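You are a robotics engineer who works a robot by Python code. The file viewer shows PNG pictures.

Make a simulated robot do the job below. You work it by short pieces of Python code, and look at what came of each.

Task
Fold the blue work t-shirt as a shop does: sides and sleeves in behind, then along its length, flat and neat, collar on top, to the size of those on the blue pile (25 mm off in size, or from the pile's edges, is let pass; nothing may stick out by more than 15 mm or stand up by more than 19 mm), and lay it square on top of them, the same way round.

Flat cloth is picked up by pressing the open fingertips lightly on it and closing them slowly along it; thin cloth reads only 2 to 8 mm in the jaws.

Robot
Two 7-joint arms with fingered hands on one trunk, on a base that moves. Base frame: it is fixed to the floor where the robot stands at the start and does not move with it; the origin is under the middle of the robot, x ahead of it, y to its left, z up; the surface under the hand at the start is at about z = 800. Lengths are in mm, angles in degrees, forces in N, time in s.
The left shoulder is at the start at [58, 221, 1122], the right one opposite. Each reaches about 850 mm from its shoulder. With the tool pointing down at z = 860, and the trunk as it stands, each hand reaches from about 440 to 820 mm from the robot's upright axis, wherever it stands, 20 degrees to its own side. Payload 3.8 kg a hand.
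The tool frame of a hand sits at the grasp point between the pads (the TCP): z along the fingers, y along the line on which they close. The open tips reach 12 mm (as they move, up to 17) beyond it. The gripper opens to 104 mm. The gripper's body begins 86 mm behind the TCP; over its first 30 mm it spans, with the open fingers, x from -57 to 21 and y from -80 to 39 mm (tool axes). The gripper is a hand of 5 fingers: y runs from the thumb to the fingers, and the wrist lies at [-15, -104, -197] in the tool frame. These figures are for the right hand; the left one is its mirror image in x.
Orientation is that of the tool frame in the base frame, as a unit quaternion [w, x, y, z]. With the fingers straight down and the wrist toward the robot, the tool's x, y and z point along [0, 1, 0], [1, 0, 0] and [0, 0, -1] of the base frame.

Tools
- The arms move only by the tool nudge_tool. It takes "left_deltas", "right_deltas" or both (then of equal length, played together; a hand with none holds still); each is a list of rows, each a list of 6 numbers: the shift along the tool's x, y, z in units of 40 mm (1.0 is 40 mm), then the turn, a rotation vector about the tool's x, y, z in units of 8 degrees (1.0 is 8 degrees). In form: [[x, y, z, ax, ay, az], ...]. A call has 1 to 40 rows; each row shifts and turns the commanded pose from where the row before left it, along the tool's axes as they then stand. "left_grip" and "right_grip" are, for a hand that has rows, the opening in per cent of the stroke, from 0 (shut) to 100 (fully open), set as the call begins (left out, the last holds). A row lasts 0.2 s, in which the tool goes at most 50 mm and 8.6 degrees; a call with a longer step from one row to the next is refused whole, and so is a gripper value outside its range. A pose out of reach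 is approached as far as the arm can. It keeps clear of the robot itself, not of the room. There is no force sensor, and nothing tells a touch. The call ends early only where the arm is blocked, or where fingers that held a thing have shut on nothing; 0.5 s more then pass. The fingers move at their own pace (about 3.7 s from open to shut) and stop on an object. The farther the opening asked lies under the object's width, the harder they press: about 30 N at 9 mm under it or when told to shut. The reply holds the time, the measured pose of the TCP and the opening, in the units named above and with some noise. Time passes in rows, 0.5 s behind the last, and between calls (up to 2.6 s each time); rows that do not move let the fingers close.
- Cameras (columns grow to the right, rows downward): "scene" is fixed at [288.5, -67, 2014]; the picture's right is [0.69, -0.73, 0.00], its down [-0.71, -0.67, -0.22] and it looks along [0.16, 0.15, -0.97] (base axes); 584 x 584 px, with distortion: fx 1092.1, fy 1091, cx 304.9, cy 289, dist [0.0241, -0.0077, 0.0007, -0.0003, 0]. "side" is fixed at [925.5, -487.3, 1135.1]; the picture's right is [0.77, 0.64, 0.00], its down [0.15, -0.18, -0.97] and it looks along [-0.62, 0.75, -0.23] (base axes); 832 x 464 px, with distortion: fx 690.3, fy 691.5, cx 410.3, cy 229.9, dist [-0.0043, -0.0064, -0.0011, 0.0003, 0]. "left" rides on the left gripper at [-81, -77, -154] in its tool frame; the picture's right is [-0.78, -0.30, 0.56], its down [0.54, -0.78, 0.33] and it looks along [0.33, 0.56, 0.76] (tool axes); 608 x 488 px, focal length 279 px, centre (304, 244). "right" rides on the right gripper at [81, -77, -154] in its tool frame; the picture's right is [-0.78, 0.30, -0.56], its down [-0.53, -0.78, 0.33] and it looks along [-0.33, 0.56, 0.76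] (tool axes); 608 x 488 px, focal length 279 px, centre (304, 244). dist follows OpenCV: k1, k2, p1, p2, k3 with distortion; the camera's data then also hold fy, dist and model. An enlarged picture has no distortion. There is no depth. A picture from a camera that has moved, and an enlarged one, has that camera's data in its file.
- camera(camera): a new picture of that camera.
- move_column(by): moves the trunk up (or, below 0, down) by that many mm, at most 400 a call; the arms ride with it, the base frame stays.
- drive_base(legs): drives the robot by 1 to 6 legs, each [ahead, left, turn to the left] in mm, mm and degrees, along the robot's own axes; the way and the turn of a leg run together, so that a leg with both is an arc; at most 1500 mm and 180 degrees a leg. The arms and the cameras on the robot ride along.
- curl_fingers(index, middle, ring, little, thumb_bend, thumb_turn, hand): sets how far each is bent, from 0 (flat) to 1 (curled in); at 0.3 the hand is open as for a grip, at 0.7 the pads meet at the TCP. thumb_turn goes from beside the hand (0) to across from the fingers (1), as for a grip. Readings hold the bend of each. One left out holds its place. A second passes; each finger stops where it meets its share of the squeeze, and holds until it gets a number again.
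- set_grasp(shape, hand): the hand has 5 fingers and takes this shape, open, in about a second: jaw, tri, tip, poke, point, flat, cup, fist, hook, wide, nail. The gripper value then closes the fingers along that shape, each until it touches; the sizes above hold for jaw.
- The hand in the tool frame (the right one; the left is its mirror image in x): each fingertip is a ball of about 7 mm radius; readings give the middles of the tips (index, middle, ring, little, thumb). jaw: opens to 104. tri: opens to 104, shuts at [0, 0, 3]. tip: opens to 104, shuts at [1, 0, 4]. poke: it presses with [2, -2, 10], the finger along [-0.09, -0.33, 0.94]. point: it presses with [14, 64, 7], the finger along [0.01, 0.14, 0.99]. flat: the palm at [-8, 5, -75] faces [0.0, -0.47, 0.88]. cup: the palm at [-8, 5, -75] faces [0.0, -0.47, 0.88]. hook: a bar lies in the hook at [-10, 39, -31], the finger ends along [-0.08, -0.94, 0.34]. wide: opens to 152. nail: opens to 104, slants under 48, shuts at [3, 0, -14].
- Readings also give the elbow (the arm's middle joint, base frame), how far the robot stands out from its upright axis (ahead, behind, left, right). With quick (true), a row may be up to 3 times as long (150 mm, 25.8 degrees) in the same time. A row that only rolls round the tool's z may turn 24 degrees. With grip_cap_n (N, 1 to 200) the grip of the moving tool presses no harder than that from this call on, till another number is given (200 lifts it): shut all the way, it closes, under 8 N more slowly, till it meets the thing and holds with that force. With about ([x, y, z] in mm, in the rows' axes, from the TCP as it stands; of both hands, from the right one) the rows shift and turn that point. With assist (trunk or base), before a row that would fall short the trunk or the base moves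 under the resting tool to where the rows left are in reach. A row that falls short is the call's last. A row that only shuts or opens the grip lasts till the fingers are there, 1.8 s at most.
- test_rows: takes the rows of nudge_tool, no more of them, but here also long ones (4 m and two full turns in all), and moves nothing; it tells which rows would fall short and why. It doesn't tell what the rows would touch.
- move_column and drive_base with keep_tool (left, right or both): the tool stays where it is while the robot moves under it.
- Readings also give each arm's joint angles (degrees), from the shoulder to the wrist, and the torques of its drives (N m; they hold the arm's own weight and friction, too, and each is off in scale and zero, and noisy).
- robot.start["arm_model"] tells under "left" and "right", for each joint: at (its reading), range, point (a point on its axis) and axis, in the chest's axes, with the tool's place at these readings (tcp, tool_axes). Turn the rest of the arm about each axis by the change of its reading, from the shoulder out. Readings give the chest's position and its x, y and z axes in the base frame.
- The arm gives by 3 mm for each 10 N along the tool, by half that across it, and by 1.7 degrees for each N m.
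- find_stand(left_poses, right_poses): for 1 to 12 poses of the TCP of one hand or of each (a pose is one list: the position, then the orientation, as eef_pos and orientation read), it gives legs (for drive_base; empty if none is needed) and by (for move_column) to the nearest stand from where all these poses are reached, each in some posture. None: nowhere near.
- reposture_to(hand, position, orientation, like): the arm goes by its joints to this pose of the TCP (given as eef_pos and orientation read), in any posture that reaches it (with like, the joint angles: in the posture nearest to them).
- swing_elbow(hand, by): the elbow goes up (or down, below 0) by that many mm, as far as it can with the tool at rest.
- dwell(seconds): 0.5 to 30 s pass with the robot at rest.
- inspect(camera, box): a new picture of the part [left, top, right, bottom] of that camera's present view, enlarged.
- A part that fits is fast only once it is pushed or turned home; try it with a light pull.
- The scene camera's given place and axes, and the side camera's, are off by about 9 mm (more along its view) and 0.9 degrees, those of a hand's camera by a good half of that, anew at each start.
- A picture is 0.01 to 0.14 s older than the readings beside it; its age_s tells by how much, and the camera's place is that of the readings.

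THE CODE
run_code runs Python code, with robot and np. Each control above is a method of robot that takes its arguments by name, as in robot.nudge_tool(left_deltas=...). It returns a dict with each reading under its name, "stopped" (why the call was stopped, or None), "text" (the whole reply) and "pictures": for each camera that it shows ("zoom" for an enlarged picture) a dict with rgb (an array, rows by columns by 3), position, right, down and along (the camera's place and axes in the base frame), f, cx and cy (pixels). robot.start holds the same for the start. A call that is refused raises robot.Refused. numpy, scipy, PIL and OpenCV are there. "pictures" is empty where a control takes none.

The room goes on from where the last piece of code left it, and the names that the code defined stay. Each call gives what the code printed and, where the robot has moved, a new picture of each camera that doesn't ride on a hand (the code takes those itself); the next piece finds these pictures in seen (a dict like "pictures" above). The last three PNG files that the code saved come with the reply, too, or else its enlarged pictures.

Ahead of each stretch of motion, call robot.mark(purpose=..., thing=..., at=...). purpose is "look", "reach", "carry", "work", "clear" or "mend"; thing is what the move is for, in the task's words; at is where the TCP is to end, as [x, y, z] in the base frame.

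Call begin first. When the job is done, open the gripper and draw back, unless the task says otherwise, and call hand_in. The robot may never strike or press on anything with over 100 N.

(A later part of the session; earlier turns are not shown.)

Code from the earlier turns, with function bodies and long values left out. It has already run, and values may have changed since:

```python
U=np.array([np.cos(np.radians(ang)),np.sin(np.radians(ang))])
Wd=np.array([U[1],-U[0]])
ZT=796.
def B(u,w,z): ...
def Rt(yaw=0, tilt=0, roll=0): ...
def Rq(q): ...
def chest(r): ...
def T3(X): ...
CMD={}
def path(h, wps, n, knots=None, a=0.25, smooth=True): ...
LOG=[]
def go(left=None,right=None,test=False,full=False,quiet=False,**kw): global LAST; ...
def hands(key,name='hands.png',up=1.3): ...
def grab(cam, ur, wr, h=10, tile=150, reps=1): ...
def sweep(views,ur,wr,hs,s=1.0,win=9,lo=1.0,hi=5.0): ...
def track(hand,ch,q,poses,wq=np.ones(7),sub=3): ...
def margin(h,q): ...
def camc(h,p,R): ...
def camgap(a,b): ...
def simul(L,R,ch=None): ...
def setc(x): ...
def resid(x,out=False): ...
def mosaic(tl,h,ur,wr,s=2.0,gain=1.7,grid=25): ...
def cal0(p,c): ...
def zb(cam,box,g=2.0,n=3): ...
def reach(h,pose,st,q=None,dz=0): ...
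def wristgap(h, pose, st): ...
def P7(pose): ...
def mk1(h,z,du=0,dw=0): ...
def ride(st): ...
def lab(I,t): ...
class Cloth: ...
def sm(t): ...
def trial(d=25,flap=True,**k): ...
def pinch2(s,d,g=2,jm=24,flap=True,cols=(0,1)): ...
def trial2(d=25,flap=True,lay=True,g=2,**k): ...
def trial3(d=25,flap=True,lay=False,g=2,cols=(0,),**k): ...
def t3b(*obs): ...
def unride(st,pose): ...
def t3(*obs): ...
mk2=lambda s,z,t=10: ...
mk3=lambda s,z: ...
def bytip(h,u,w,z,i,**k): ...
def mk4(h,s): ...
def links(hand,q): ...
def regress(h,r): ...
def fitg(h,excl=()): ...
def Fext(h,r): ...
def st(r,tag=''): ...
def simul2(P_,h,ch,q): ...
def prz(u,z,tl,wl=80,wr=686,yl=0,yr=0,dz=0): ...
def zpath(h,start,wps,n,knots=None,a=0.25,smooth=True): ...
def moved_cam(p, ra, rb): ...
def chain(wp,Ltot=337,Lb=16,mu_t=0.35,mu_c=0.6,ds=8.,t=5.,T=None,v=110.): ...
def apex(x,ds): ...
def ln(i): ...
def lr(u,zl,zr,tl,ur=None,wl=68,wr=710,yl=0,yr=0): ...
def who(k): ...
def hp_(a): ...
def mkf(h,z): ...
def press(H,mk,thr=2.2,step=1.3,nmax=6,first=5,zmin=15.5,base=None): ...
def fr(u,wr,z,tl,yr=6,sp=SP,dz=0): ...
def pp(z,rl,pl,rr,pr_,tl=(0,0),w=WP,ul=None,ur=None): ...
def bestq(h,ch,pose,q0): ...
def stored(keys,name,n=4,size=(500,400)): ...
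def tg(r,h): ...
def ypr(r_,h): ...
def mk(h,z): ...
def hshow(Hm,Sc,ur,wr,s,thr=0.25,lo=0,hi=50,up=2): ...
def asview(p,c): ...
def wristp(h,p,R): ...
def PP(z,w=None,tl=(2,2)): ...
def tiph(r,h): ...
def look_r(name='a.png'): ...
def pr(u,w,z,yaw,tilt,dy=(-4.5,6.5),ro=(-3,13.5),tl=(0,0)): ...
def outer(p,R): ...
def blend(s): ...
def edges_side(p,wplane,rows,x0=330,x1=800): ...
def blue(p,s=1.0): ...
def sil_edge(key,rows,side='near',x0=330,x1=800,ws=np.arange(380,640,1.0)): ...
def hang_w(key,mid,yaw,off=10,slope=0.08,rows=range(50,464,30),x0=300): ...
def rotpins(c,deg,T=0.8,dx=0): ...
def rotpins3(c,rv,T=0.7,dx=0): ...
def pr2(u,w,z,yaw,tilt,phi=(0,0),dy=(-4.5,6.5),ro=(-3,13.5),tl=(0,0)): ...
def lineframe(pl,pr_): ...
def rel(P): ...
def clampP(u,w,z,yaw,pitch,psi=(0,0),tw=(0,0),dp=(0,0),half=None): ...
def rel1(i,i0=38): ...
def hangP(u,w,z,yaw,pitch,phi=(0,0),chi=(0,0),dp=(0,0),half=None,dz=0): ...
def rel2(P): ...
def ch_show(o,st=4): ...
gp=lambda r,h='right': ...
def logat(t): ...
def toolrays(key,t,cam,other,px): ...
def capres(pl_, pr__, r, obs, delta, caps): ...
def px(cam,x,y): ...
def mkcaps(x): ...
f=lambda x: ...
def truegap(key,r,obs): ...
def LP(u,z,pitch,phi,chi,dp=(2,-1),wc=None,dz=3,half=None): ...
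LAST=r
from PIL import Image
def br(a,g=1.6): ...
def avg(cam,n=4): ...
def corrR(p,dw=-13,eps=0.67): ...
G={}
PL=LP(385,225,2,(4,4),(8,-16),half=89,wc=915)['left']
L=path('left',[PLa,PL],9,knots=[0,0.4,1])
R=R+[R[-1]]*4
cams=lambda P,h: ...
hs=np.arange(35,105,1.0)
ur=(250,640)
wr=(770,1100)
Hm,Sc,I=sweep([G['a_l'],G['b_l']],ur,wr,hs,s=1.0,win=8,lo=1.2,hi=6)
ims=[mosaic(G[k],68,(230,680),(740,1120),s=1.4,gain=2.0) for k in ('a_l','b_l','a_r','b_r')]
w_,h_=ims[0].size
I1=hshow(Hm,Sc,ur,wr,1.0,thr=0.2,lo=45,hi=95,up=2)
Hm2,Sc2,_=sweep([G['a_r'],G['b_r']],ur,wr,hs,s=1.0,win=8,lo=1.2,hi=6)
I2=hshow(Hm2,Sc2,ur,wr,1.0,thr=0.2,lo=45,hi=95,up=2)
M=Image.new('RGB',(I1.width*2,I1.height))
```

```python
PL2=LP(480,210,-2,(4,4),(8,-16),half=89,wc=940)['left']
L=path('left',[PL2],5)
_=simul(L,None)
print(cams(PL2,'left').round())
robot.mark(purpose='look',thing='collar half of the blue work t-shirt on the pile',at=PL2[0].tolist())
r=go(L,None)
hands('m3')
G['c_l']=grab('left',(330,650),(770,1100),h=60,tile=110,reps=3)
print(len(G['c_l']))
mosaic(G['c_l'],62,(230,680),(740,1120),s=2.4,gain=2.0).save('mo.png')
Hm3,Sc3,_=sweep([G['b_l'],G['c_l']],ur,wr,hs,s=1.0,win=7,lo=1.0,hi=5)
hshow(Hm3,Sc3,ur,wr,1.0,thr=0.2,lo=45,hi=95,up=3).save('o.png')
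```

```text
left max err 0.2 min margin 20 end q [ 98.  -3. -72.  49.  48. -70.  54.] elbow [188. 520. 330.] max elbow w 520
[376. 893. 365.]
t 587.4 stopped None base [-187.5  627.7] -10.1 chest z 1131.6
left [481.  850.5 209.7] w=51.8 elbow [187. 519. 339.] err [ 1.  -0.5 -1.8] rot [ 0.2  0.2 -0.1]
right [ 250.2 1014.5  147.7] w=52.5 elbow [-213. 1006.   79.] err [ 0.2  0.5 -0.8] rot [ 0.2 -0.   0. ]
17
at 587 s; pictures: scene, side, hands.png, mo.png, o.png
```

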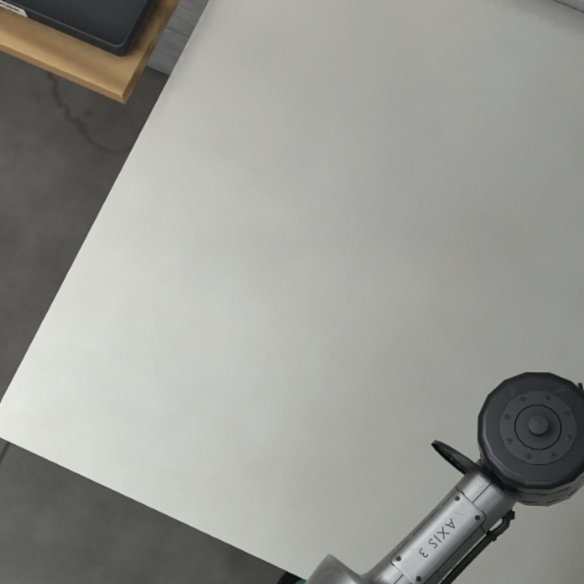

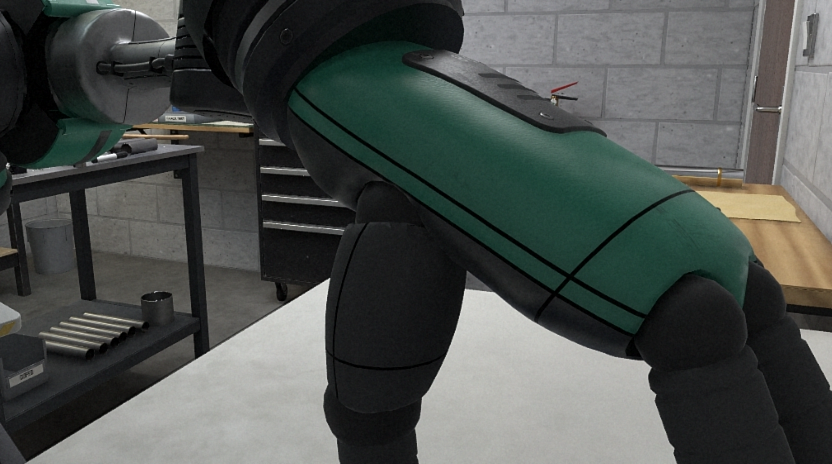

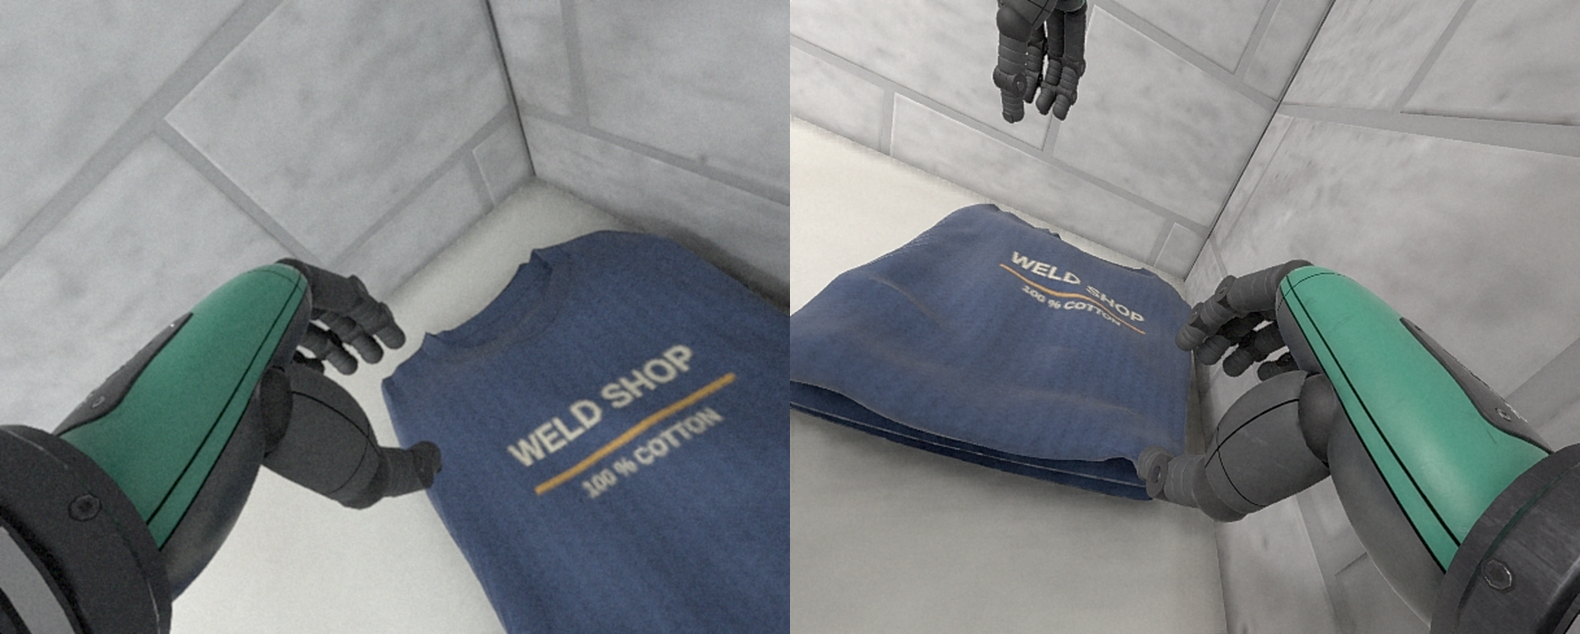

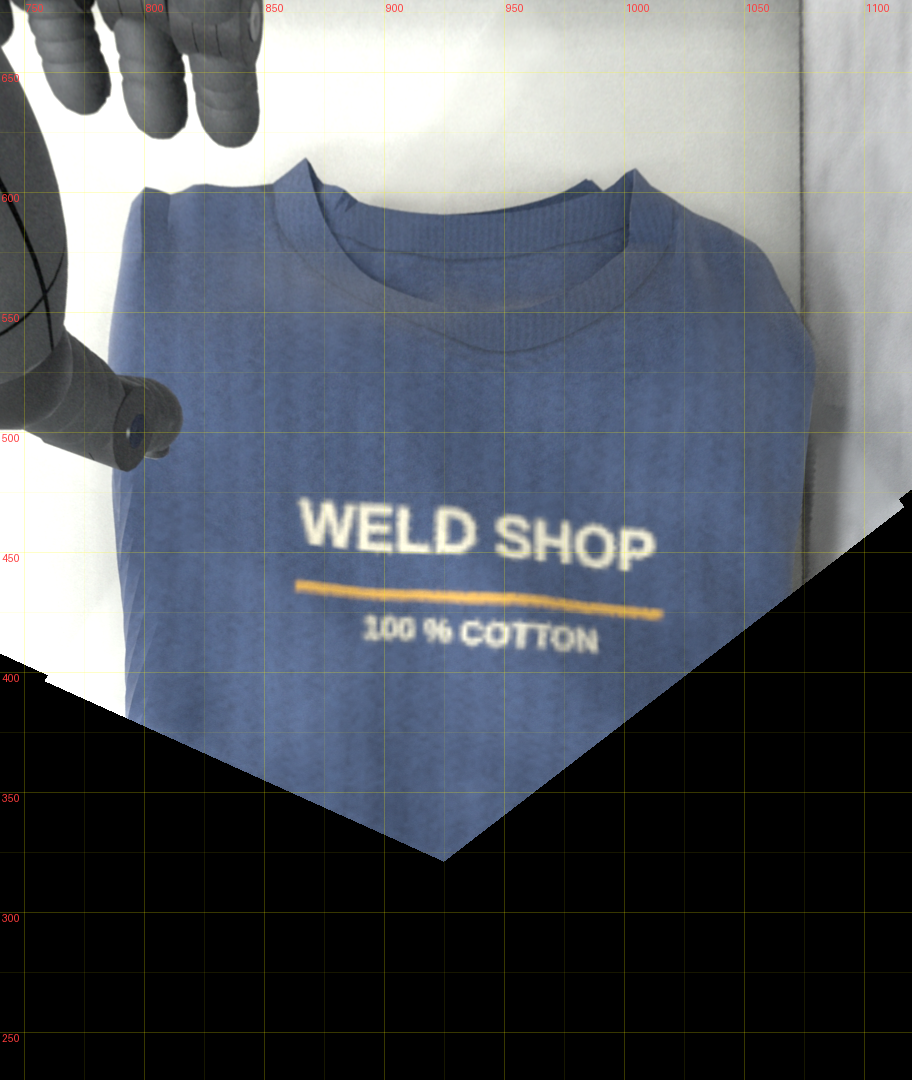

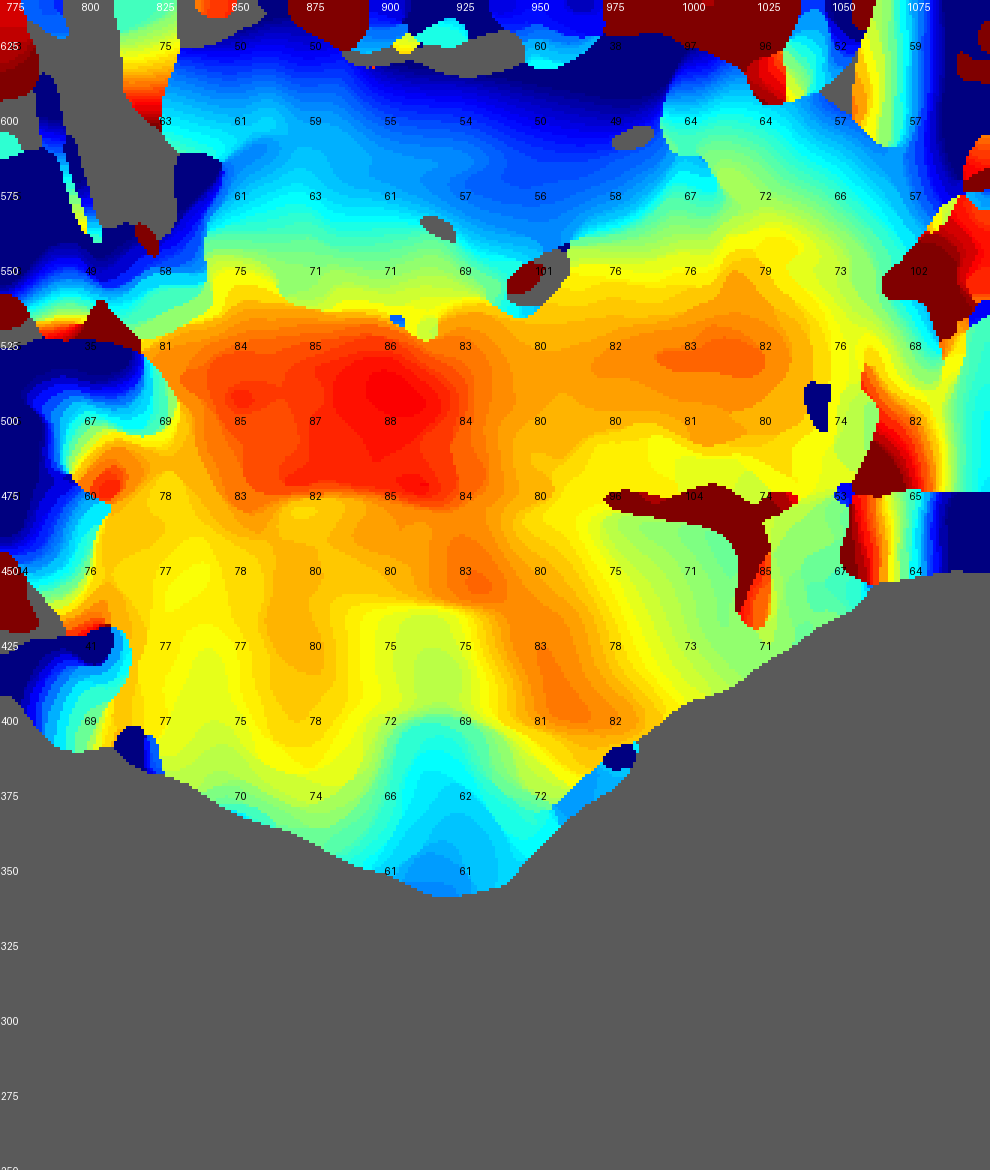

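```python
ims=[mosaic(G[k],40,(235,380),(760,1120),s=3.6,gain=2.6,grid=10) for k in ('a_l','a_r','b_r')]
w_,h_=ims[0].size
M=Image.new('RGB',(w_,3*h_))
for i,im in enumerate(ims): M.paste(im,(0,i*h_))
M.save('o.png')
```

```text
at 587 s; pictures: o.png
```

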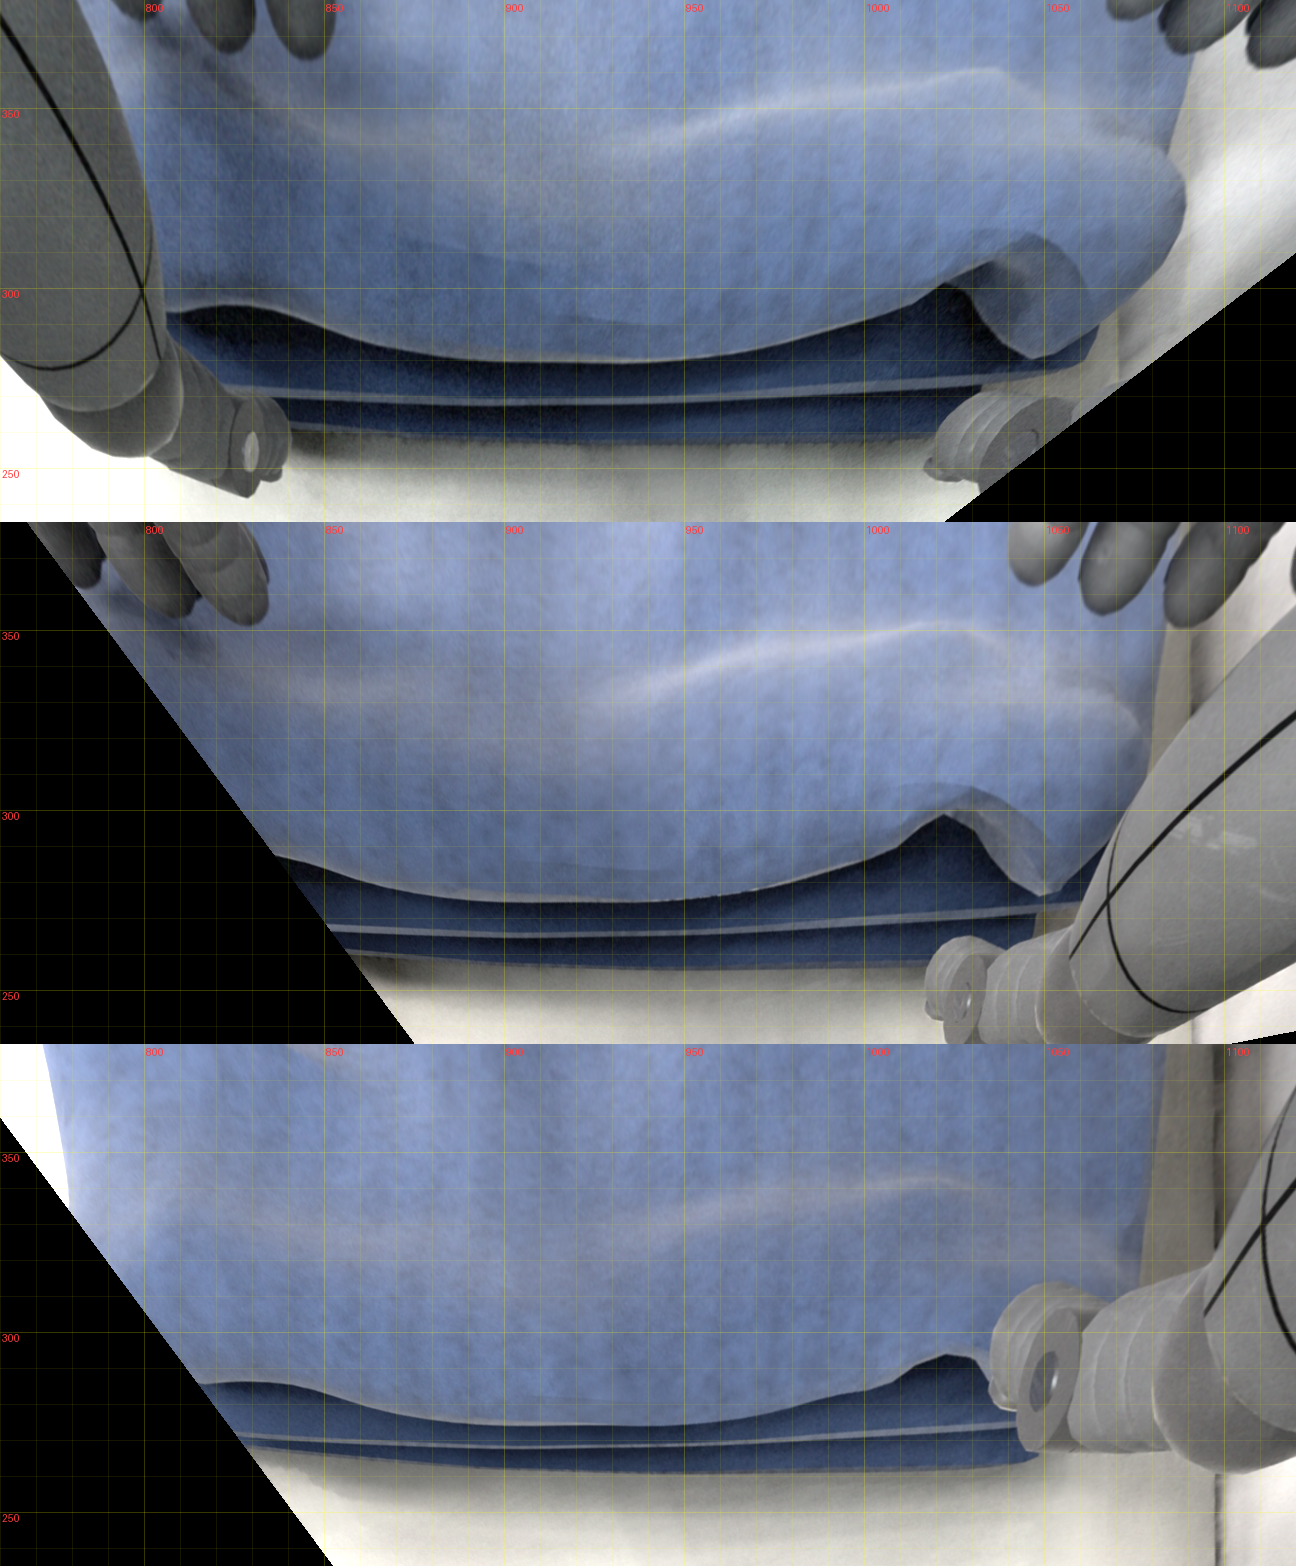

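```python
print([k for k in LAST.keys()])
Rc=CMD['left'][1]
print(np.round([[ (Rc[:,i]@np.r_[U,0]),(Rc[:,i]@np.r_[Wd,0]),Rc[2,i]] for i in range(3)],2))
for yaw in (0,-20,20):
    Rc=Rt(yaw=yaw,tilt=28)
    print(yaw,np.round([[ (Rc[:,i]@np.r_[U,0]),(Rc[:,i]@np.r_[Wd,0]),Rc[2,i]] for i in range(3)],2).tolist())
```

```text
['stopped', 'text', 't', 'left_eef_pos', 'left_orientation', 'left_gripper_width', 'left_shape', 'left_bend', 'left_fingertips', 'left_joint angles', 'left_joint torques', 'left_elbow', 'right_eef_pos', 'right_orientation', 'right_gripper_width', 'right_shape', 'right_bend', 'right_fingertips', 'right_joint angles', 'right_joint torques', 'right_elbow', "left joints allow a turn about the tool's z of", 'trunk travel left (down, up)', 'robot x, y, heading', 'stands out', 'chest position', 'chest axes', 'pictures']
[[ 0.21 -0.97 -0.12]
 [ 0.97  0.2   0.1 ]
 [ 0.07  0.13 -0.99]]
0 [[0.0, -1.0, 0.0], [0.88, 0.0, 0.47], [0.47, -0.0, -0.88]]
-20 [[0.34, -0.94, 0.0], [0.83, 0.3, 0.47], [0.44, 0.16, -0.88]]
20 [[-0.34, -0.94, 0.0], [0.83, -0.3, 0.47], [0.44, -0.16, -0.88]]
at 587 s; pictures: none, as the robot has not moved
```

```python
PALM=np.array([8,5,-75.])
def flatP(u,w,h,yaw,tilt=24,roll=0,ref=np.array([12,75,-38.])):
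    R=Rt(yaw=yaw,tilt=tilt,roll=roll); return (B(u,w,ZT+h)-R@ref,R)
for yaw in (-15,-30,-45,-60):
  for (u,w) in ((505,890),(510,990),(430,950)):
    Pa=flatP(u,w,150,yaw); Pb=flatP(u,w,80,yaw)
    L=path('left',[Pa,Pb],10)
    print(yaw,u,w,'wrist',T3(Pb[0]+Pb[1]@np.array([15,-104,-197])).round(),'cam',T3(camc('left',*Pb)).round(),'palm',T3(Pb[0]+Pb[1]@PALM).round(),end=' ')
    _=simul(L,None)
```

```text
-15 505 890 wrist [285. 828. 152.] cam [289. 934. 131.] palm [428. 873.  85.] left max err 0.2 min margin 17 end q [ 82.  -6. -98.  54.  15. -56.  89.] elbow [168. 533. 241.] max elbow w 533
-15 510 990 wrist [290. 928. 152.] cam [ 294. 1034.  131.] palm [433. 973.  85.] left max err 153.6 min margin 10 end q [ 82. -13. -98.  36.  16. -54.  88.] elbow [153. 563. 240.] max elbow w 565
-15 430 950 wrist [210. 888. 152.] cam [214. 994. 131.] palm [353. 933.  85.] left max err 29.8 min margin 10 end q [ 77. -13. -94.  56.   8. -67.  89.] elbow [145. 561. 220.] max elbow w 563
-30 505 890 wrist [309. 773. 152.] cam [285. 876. 131.] palm [435. 854.  85.] left max err 0.2 min margin 21 end q [ 80.   4. -93.  64.  14. -42.  75.] elbow [180. 480. 230.] max elbow w 513
-30 510 990 wrist [314. 873. 152.] cam [290. 976. 131.] palm [440. 954.  85.] left max err 86.9 min margin 11 end q [ 82. -12. -98.  35.  20. -36.  76.] elbow [154. 560. 240.] max elbow w 563
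-30 430 950 wrist [234. 833. 152.] cam [210. 936. 131.] palm [360. 914.  85.] left max err 0.3 min margin 19 end q [ 81.  -4. -99.  67.  12. -52.  85.] elbow [171. 520. 236.] max elbow w 520
-45 505 890 wrist [346. 726. 152.] cam [296. 819. 131.] palm [446. 837.  85.] left max err 0.2 min margin 22 end q [ 78.  10. -87.  64.  29. -26.  48.] elbow [182. 449. 221.] max elbow w 510
-45 510 990 wrist [351. 826. 152.] cam [301. 919. 131.] palm [451. 937.  85.] left max err 33.5 min margin 11 end q [ 76. -12. -79.  31.  36. -21.  33.] elbow [149. 559. 225.] max elbow w 561
-45 430 950 wrist [271. 786. 152.] cam [221. 879. 131.] palm [371. 897.  85.] left max err 0.3 min margin 21 end q [ 78.   5. -92.  71.  17. -36.  66.] elbow [178. 478. 222.] max elbow w 512
-60 505 890 wrist [394. 691. 152.] cam [321. 768. 131.] palm [462. 824.  85.] left max err 0.2 min margin 22 end q [ 76.  10. -80.  54.  83. -21. -18.] elbow [180. 448. 215.] max elbow w 508
-60 510 990 wrist [398. 791. 152.] cam [326. 868. 131.] palm [467. 924.  85.] left max err 17.4 min margin 11 end q [ 77. -12. -76.  24.  92. -18. -32.] elbow [151. 559. 231.] max elbow w 562
-60 430 950 wrist [318. 751. 152.] cam [246. 828. 131.] palm [387. 884.  85.] left max err 0.3 min margin 22 end q [ 79.   8. -90.  66.  46. -20.  29.] elbow [182. 459. 224.] max elbow w 510
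at 587 s; pictures: none, as the robot has not moved
```

```python
robot.mark(purpose='reach',thing='hump on the folded blue work t-shirt',at=B(505,890,ZT+100).tolist())
r=robot.set_grasp(shape='flat',hand='left'); LAST=r; LOG.append(r)
print(r['left_fingertips'], r['left_bend'], T3(np.array(r['left_eef_pos'])))
hands('m4')
```

```text
[[-10.9, 90.9, -19.0], [10.6, 100.1, -12.4], [31.3, 91.1, -18.0], [54.3, 71.6, -32.3], [-46.8, 53.4, -47.0]] [0.05, 0.05, 0.06, 0.08, 0.33, 0.13] [480.7 850.6 209.9]
at 588 s; pictures: scene, side, hands.png
```

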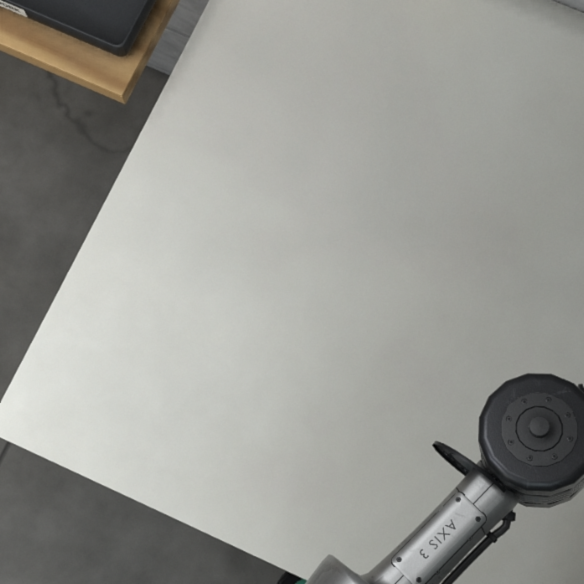

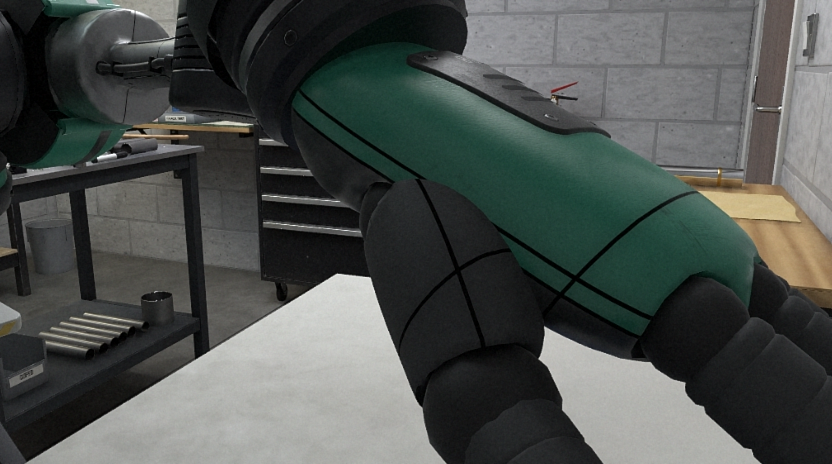

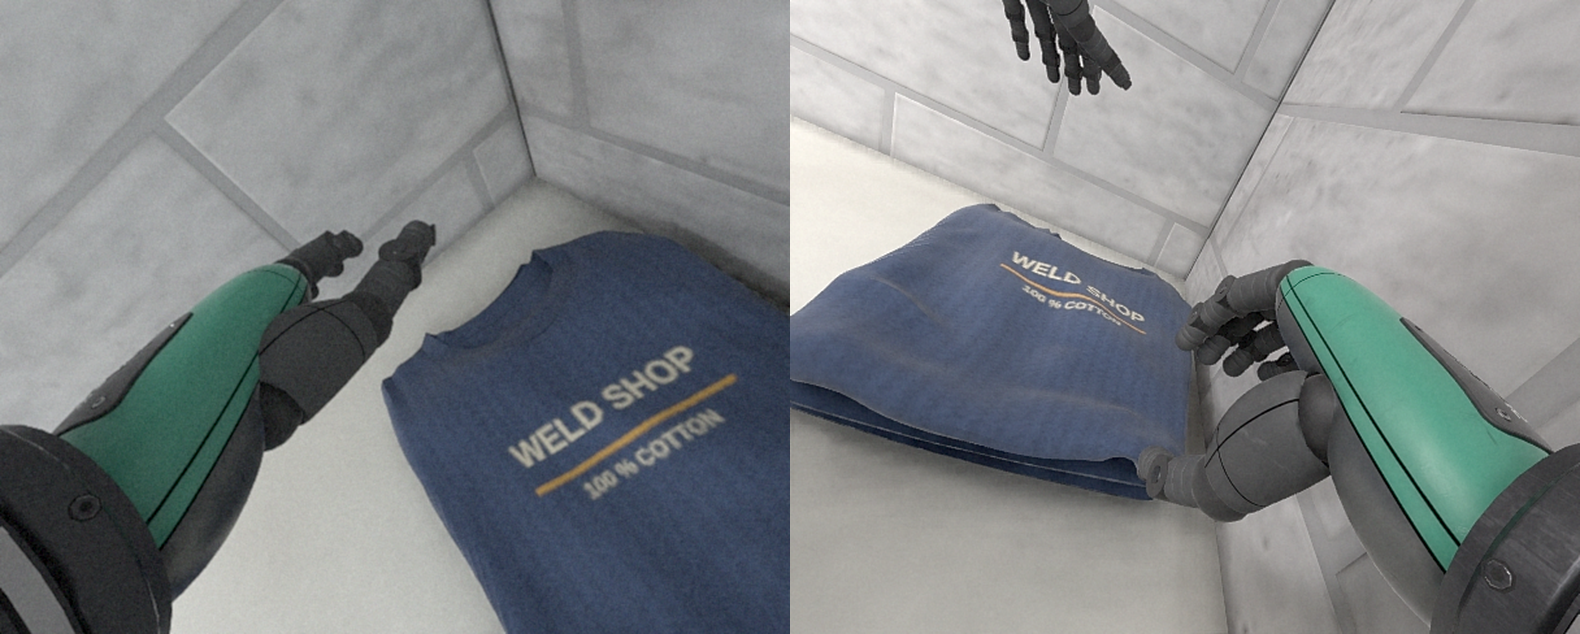

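```python
REF=np.array([10.6,100.1,-12.4])
def FP(u,w,h,yaw=-45,tilt=30): return flatP(u,w,h+7,yaw,tilt=tilt,ref=REF)
Pa=FP(527,922,125); Pb=FP(527,922,81)
L=path('left',[Pa,Pb],12,knots=[0,0.72,1],a=0.3)
_=simul(L,None)
for p,R in L: print(T3(p+R@REF).round(), 'cam',T3(camc('left',p,R)).round(),'wrist',T3(p+R@np.array([15,-104,-197])).round(), 'gap',camgap((p,R),CMD['right']).round())
```

```text
left max err 0.2 min margin 21 end q [ 76.  10. -86.  64.  15. -23.  59.] elbow [179. 449. 214.] max elbow w 513
[577. 862. 229.] cam [363. 894. 369.] wrist [365. 788. 387.] gap 291.0
[573. 870. 219.] cam [352. 890. 351.] wrist [359. 784. 368.] gap 276.0
[567. 880. 204.] cam [338. 883. 324.] wrist [351. 777. 340.] gap 257.0
[560. 891. 189.] cam [324. 874. 294.] wrist [344. 769. 310.] gap 241.0
[552. 901. 174.] cam [312. 863. 264.] wrist [340. 760. 279.] gap 231.0
[544. 910. 160.] cam [302. 851. 234.] wrist [337. 751. 250.] gap 230.0
[535. 917. 146.] cam [296. 838. 204.] wrist [337. 740. 220.] gap 235.0
[528. 922. 133.] cam [292. 824. 173.] wrist [340. 729. 192.] gap 249.0
[527. 922. 116.] cam [291. 823. 155.] wrist [340. 729. 173.] gap 256.0
[527. 922. 101.] cam [291. 823. 141.] wrist [340. 729. 159.] gap 263.0
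[527. 922.  91.] cam [291. 823. 131.] wrist [340. 729. 149.] gap 268.0
[527. 922.  88.] cam [291. 823. 128.] wrist [340. 729. 146.] gap 269.0
at 588 s; pictures: none, as the robot has not moved
```

```python
robot.mark(purpose='work',thing='press the folded blue work t-shirt flat',at=FP(527,922,72)[0].tolist())
print('free',Fext('left',LAST))
r=go(L,None,quiet=True)
print(T3(np.array(r['left_eef_pos'])),tiph(r,'left'),Fext('left',r),r['left_bend'],r['stopped'])
for hh in (76,72,68):
    if Fext('left',r)[2]>9 or r['stopped']: break
    r=go([FP(527,922,hh)],None,quiet=True)
    print(hh,tiph(r,'left'),Fext('left',r),r['left_bend'],r['stopped'])
hands('p1')
```

```text
free [-0.1 -0.4 -0.7]
[464. 873.  26.] [88.8, 88.1, 89.3, 84.1, 87.9] [ 2.5  2.7 -1.8] [0.0, 0.01, 0.0, 0.03, 0.7, 0.0] None
76 [84.2, 83.5, 84.7, 79.5, 83.3] [-0.4 -0.7 -0.4] [0.0, 0.01, 0.0, 0.03, 0.7, 0.0] None
72 [79.8, 79.2, 80.4, 75.3, 78.9] [ 2.6  2.2 -1.7] [0.0, 0.01, 0.0, 0.03, 0.7, 0.0] None
68 [76.3, 75.6, 76.8, 71.6, 75.4] [ 2.2  2.4 -1.8] [0.0, 0.01, 0.0, 0.03, 0.7, 0.0] None
at 593 s; pictures: scene, side, hands.png
```

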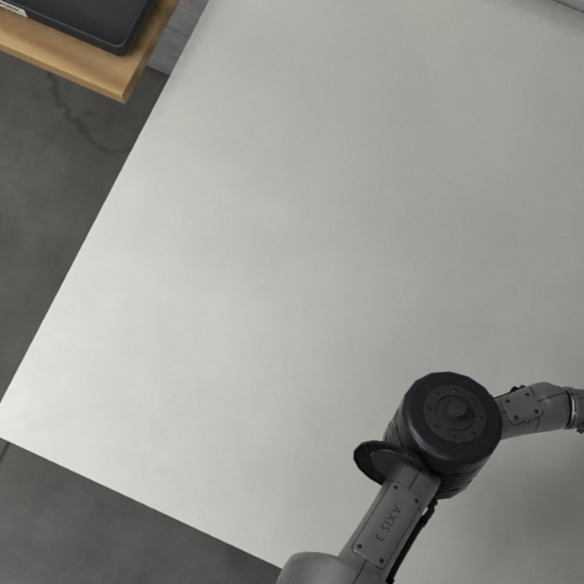

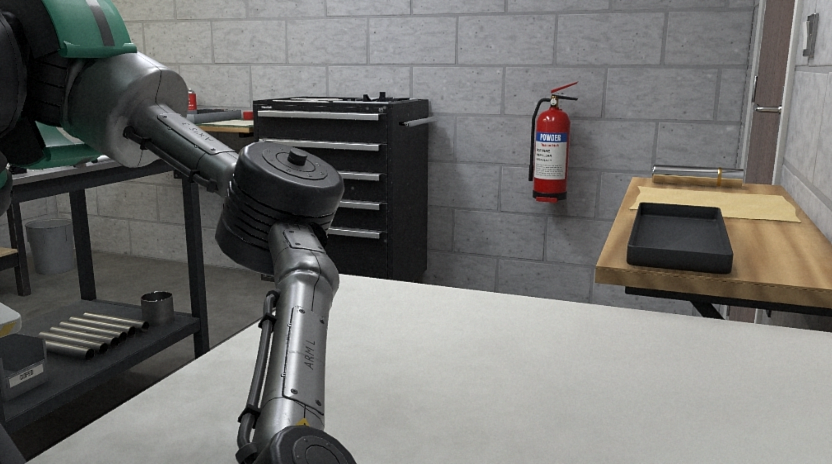

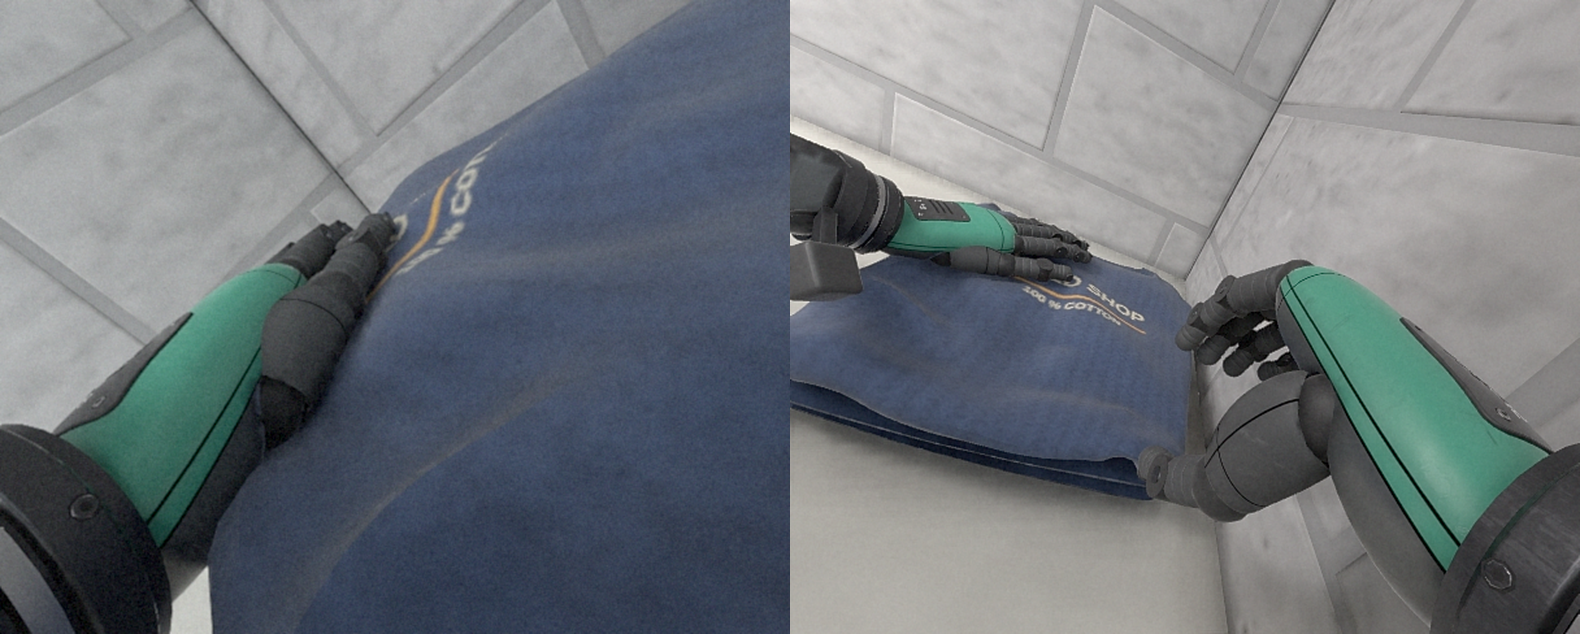

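```python
print(r['left_fingertips'])
for hh in (62,58,55):
    r=go([FP(527,922,hh)],None,quiet=True)
    F=Fext('left',r)
    print(hh,tiph(r,'left'),F,r['left_bend'],r['stopped'],(T3(np.array(r['left_eef_pos']))-T3(CMD['left'][0])).round(1))
    if F[2]>5 or r['stopped']: break
hands('p2')
```

```text
[[-12.3, 96.4, -25.0], [11.4, 106.2, -18.5], [32.2, 97.8, -24.6], [55.2, 73.4, -32.6], [-39.7, 56.9, -46.9]]
62 [70.2, 69.5, 70.7, 65.5, 69.3] [ 0.5  0.5 -0.3] [0.0, 0.01, 0.0, 0.03, 0.7, 0.0] None [ 1.3  0.7 -0.8]
58 [66.4, 65.8, 67.0, 62.2, 65.5] [ 2.9  2.8 -0.5] [0.0, 0.01, 0.0, 0.02, 0.7, 0.0] None [ 1.6  0.4 -0.6]
55 [63.9, 63.2, 64.3, 60.5, 63.8] [ 2.6  2.6 -0.1] [0.0, 0.0, 0.0, 0.01, 0.33, 0.0] None [1.3 0.  0. ]
at 595 s; pictures: scene, side, hands.png
```

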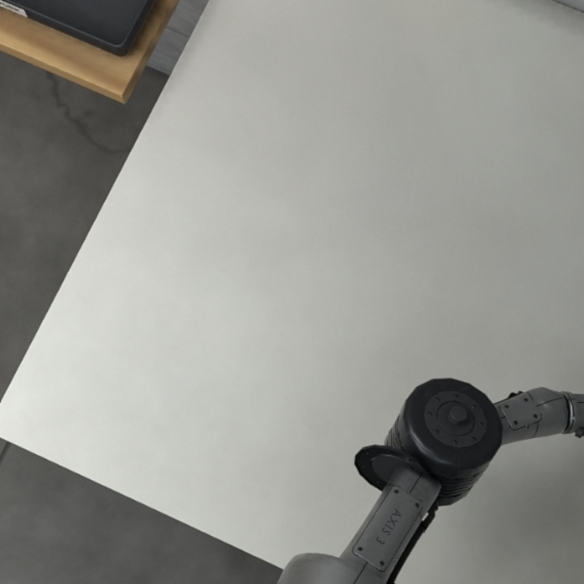

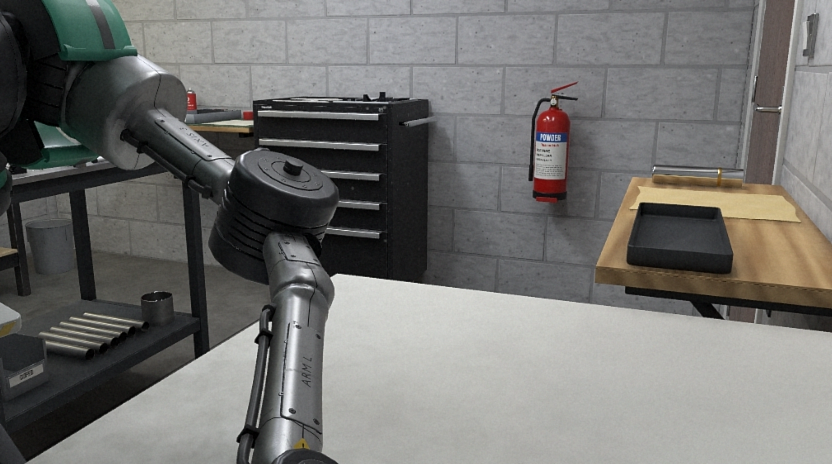

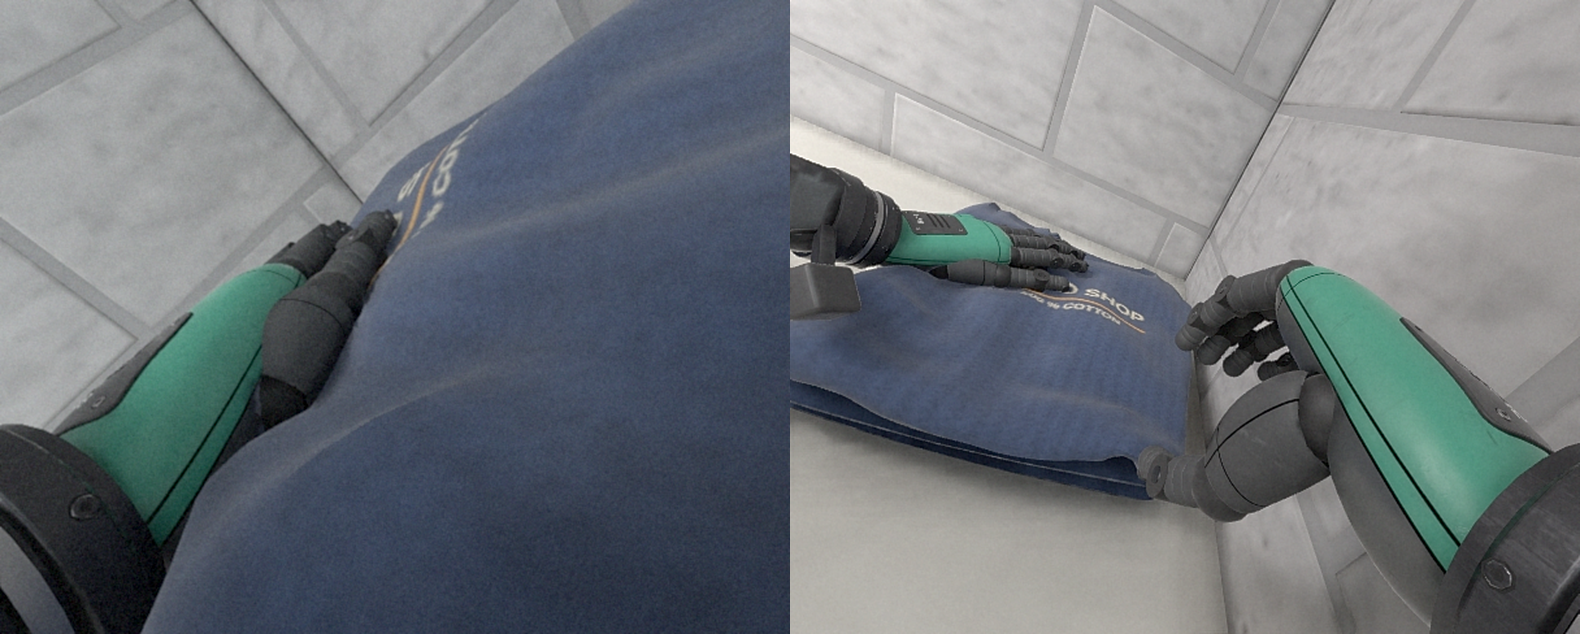

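```python
L=path('left',[FP(520,930,128)],4,a=0.3)
r=go(L,None,quiet=True); print(tiph(r,'left'),r['stopped'])
hands('p3')
G['d_r']=grab('right',(250,650),(760,1100),h=55,tile=130,reps=2)
ims=[mosaic(G[k],72,(330,620),(760,1100),s=2.2,gain=1.8) for k in ('b_r','d_r')]
w_,h_=ims[0].size
M=Image.new('RGB',(2*w_,h_))
for i,im in enumerate(ims): M.paste(im,(i*w_,0))
M.save('o.png')
```

```text
[135.6, 134.9, 136.1, 134.2, 134.4] None
at 597 s; pictures: scene, side, hands.png, o.png
```

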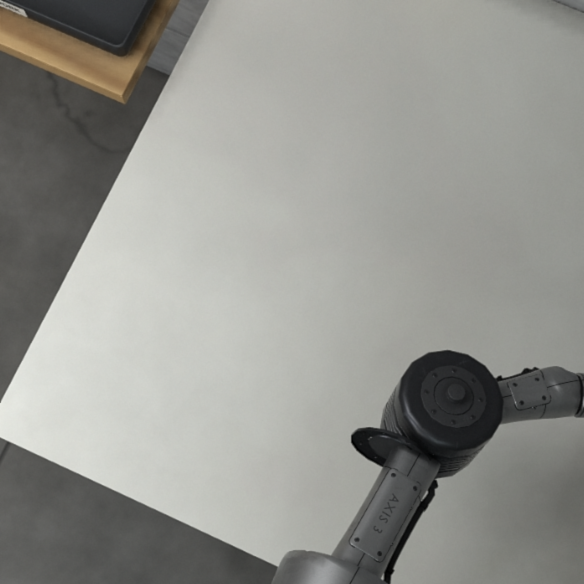

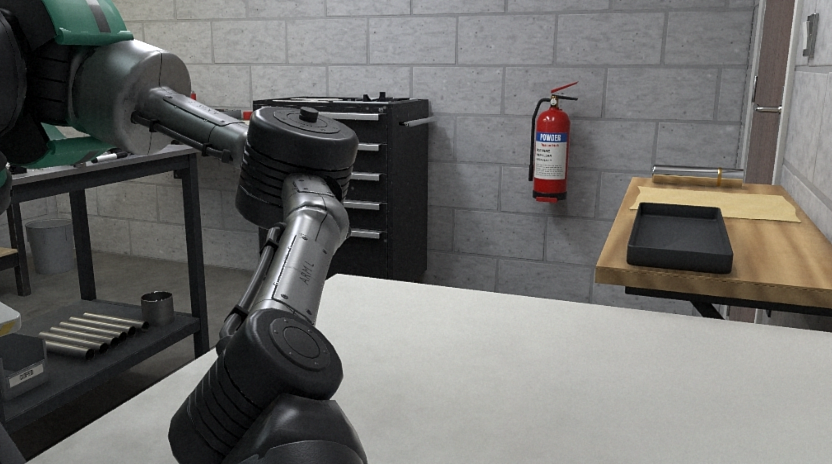

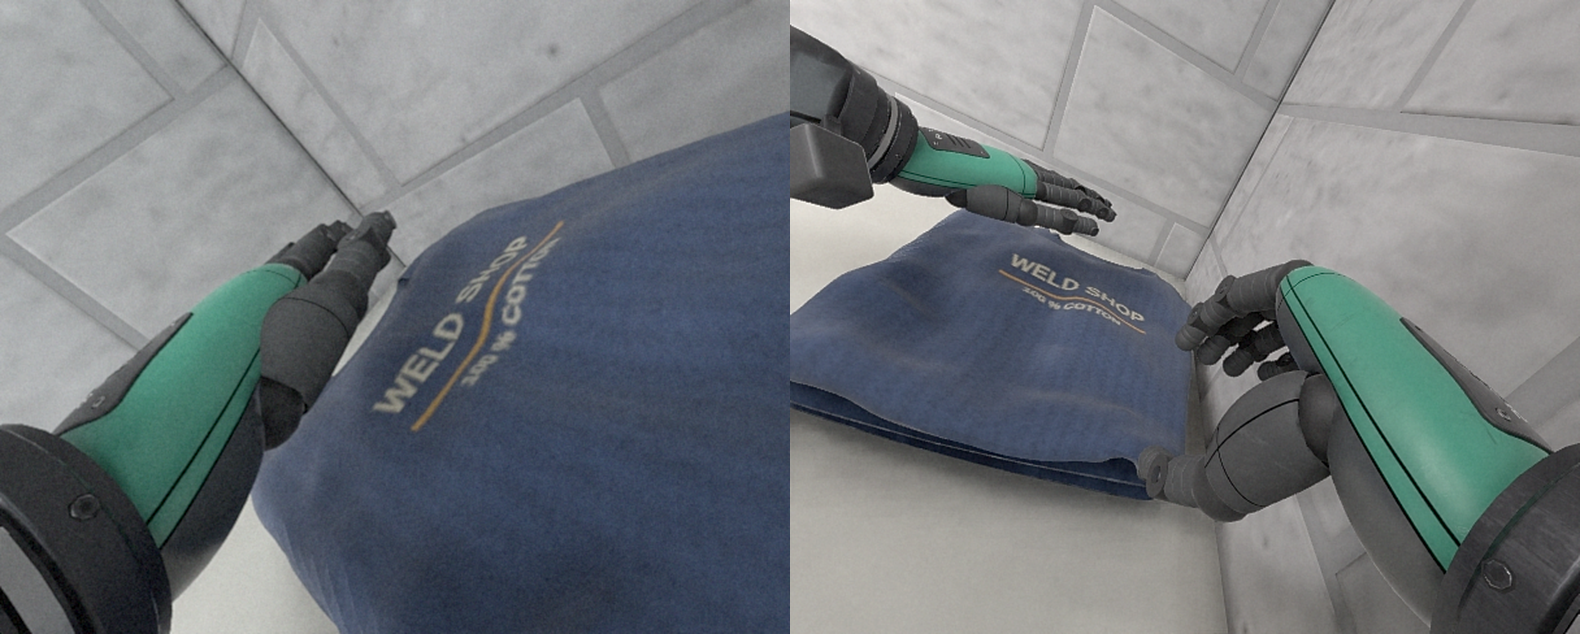

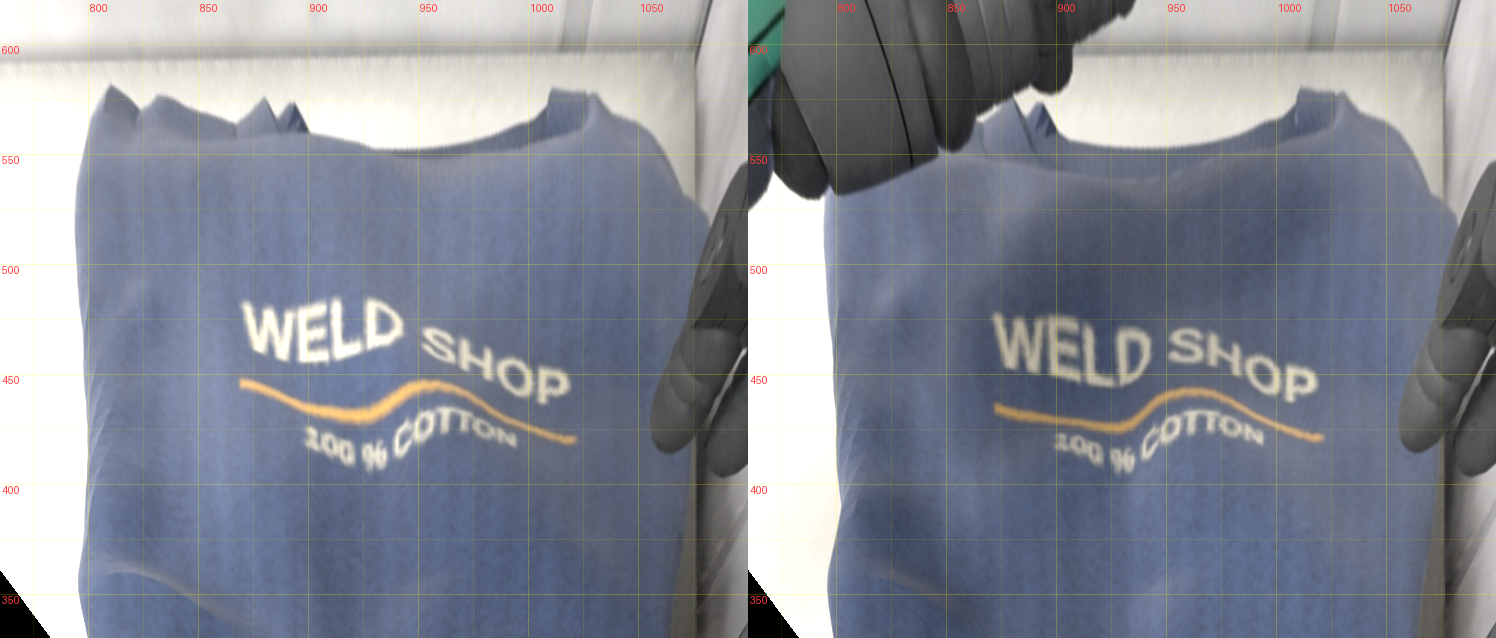

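```python
import io, contextlib
REF=np.array([11.4,106.2,-18.5])
def tst(P0_):
    L=path('left',[P0_],8)
    o=track('left',chest(LAST),LAST['left_joint angles'],L)
    return round(max(x[1] for x in o),1), round(min(margin('left',x[0]).min() for x in o)), o[-1][0].round().tolist()
for (u,w) in ((520,1000),(520,1015),(525,1030)):
    for yaw in (-50,-60,-70):
        for tilt in (30,33):
            print(u,w,yaw,tilt,tst(FP(u,w,62,yaw,tilt)))
for yaw in (-45,-60,-70): print('ridge',yaw,tst(FP(425,1005,62,yaw,30)))
```

```text
520 1000 -50 30 (np.float64(0.1), 14, [78.0, -9.0, -95.0, 36.0, 26.0, -9.0, 56.0])
520 1000 -50 33 (np.float64(0.1), 13, [74.0, -10.0, -87.0, 33.0, 11.0, -6.0, 60.0])
520 1000 -60 30 (np.float64(1.4), 10, [79.0, -13.0, -96.0, 21.0, -25.0, 14.0, 104.0])
520 1000 -60 33 (np.float64(3.8), 10, [76.0, -13.0, -90.0, 20.0, -17.0, 13.0, 89.0])
520 1000 -70 30 (np.float64(30.6), 14, [91.0, -7.0, -133.0, 34.0, 50.0, 20.0, 61.0])
520 1000 -70 33 (np.float64(25.3), 11, [87.0, -12.0, -134.0, 24.0, 49.0, 23.0, 63.0])
520 1015 -50 30 (np.float64(4.3), 11, [76.0, -12.0, -90.0, 31.0, 31.0, -8.0, 44.0])
520 1015 -50 33 (np.float64(7.0), 11, [75.0, -12.0, -90.0, 31.0, 2.0, -6.0, 72.0])
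520 1015 -60 30 (np.float64(16.6), 12, [88.0, -11.0, -127.0, 32.0, 59.0, 9.0, 52.0])
520 1015 -60 33 (np.float64(15.2), 13, [76.0, -10.0, -90.0, 27.0, -23.0, 8.0, 95.0])
520 1015 -70 30 (np.float64(34.3), 11, [90.0, -10.0, -136.0, 30.0, 53.0, 20.0, 62.0])
520 1015 -70 33 (np.float64(36.1), 14, [87.0, -9.0, -129.0, 30.0, 50.0, 20.0, 57.0])
525 1030 -50 30 (np.float64(36.1), 11, [75.0, -12.0, -83.0, 30.0, 37.0, -9.0, 31.0])
525 1030 -50 33 (np.float64(19.7), 10, [77.0, -13.0, -95.0, 30.0, -8.0, -6.0, 88.0])
525 1030 -60 30 (np.float64(68.5), 12, [77.0, -11.0, -90.0, 27.0, -49.0, 8.0, 122.0])
525 1030 -60 33 (np.float64(25.0), 10, [76.0, -13.0, -91.0, 24.0, -15.0, 9.0, 88.0])
525 1030 -70 30 (np.float64(38.9), 10, [85.0, -13.0, -121.0, 24.0, 23.0, 17.0, 77.0])
525 1030 -70 33 (np.float64(40.7), 10, [83.0, -13.0, -115.0, 22.0, 23.0, 17.0, 71.0])
ridge -45 (np.float64(0.3), 23, [68.0, -0.0, -86.0, 68.0, -2.0, -36.0, 71.0])
ridge -60 (np.float64(0.1), 28, [76.0, 5.0, -93.0, 65.0, 17.0, -15.0, 57.0])
ridge -70 (np.float64(0.3), 25, [88.0, 2.0, -113.0, 56.0, 37.0, 5.0, 54.0])
at 597 s; pictures: none, as the robot has not moved
```

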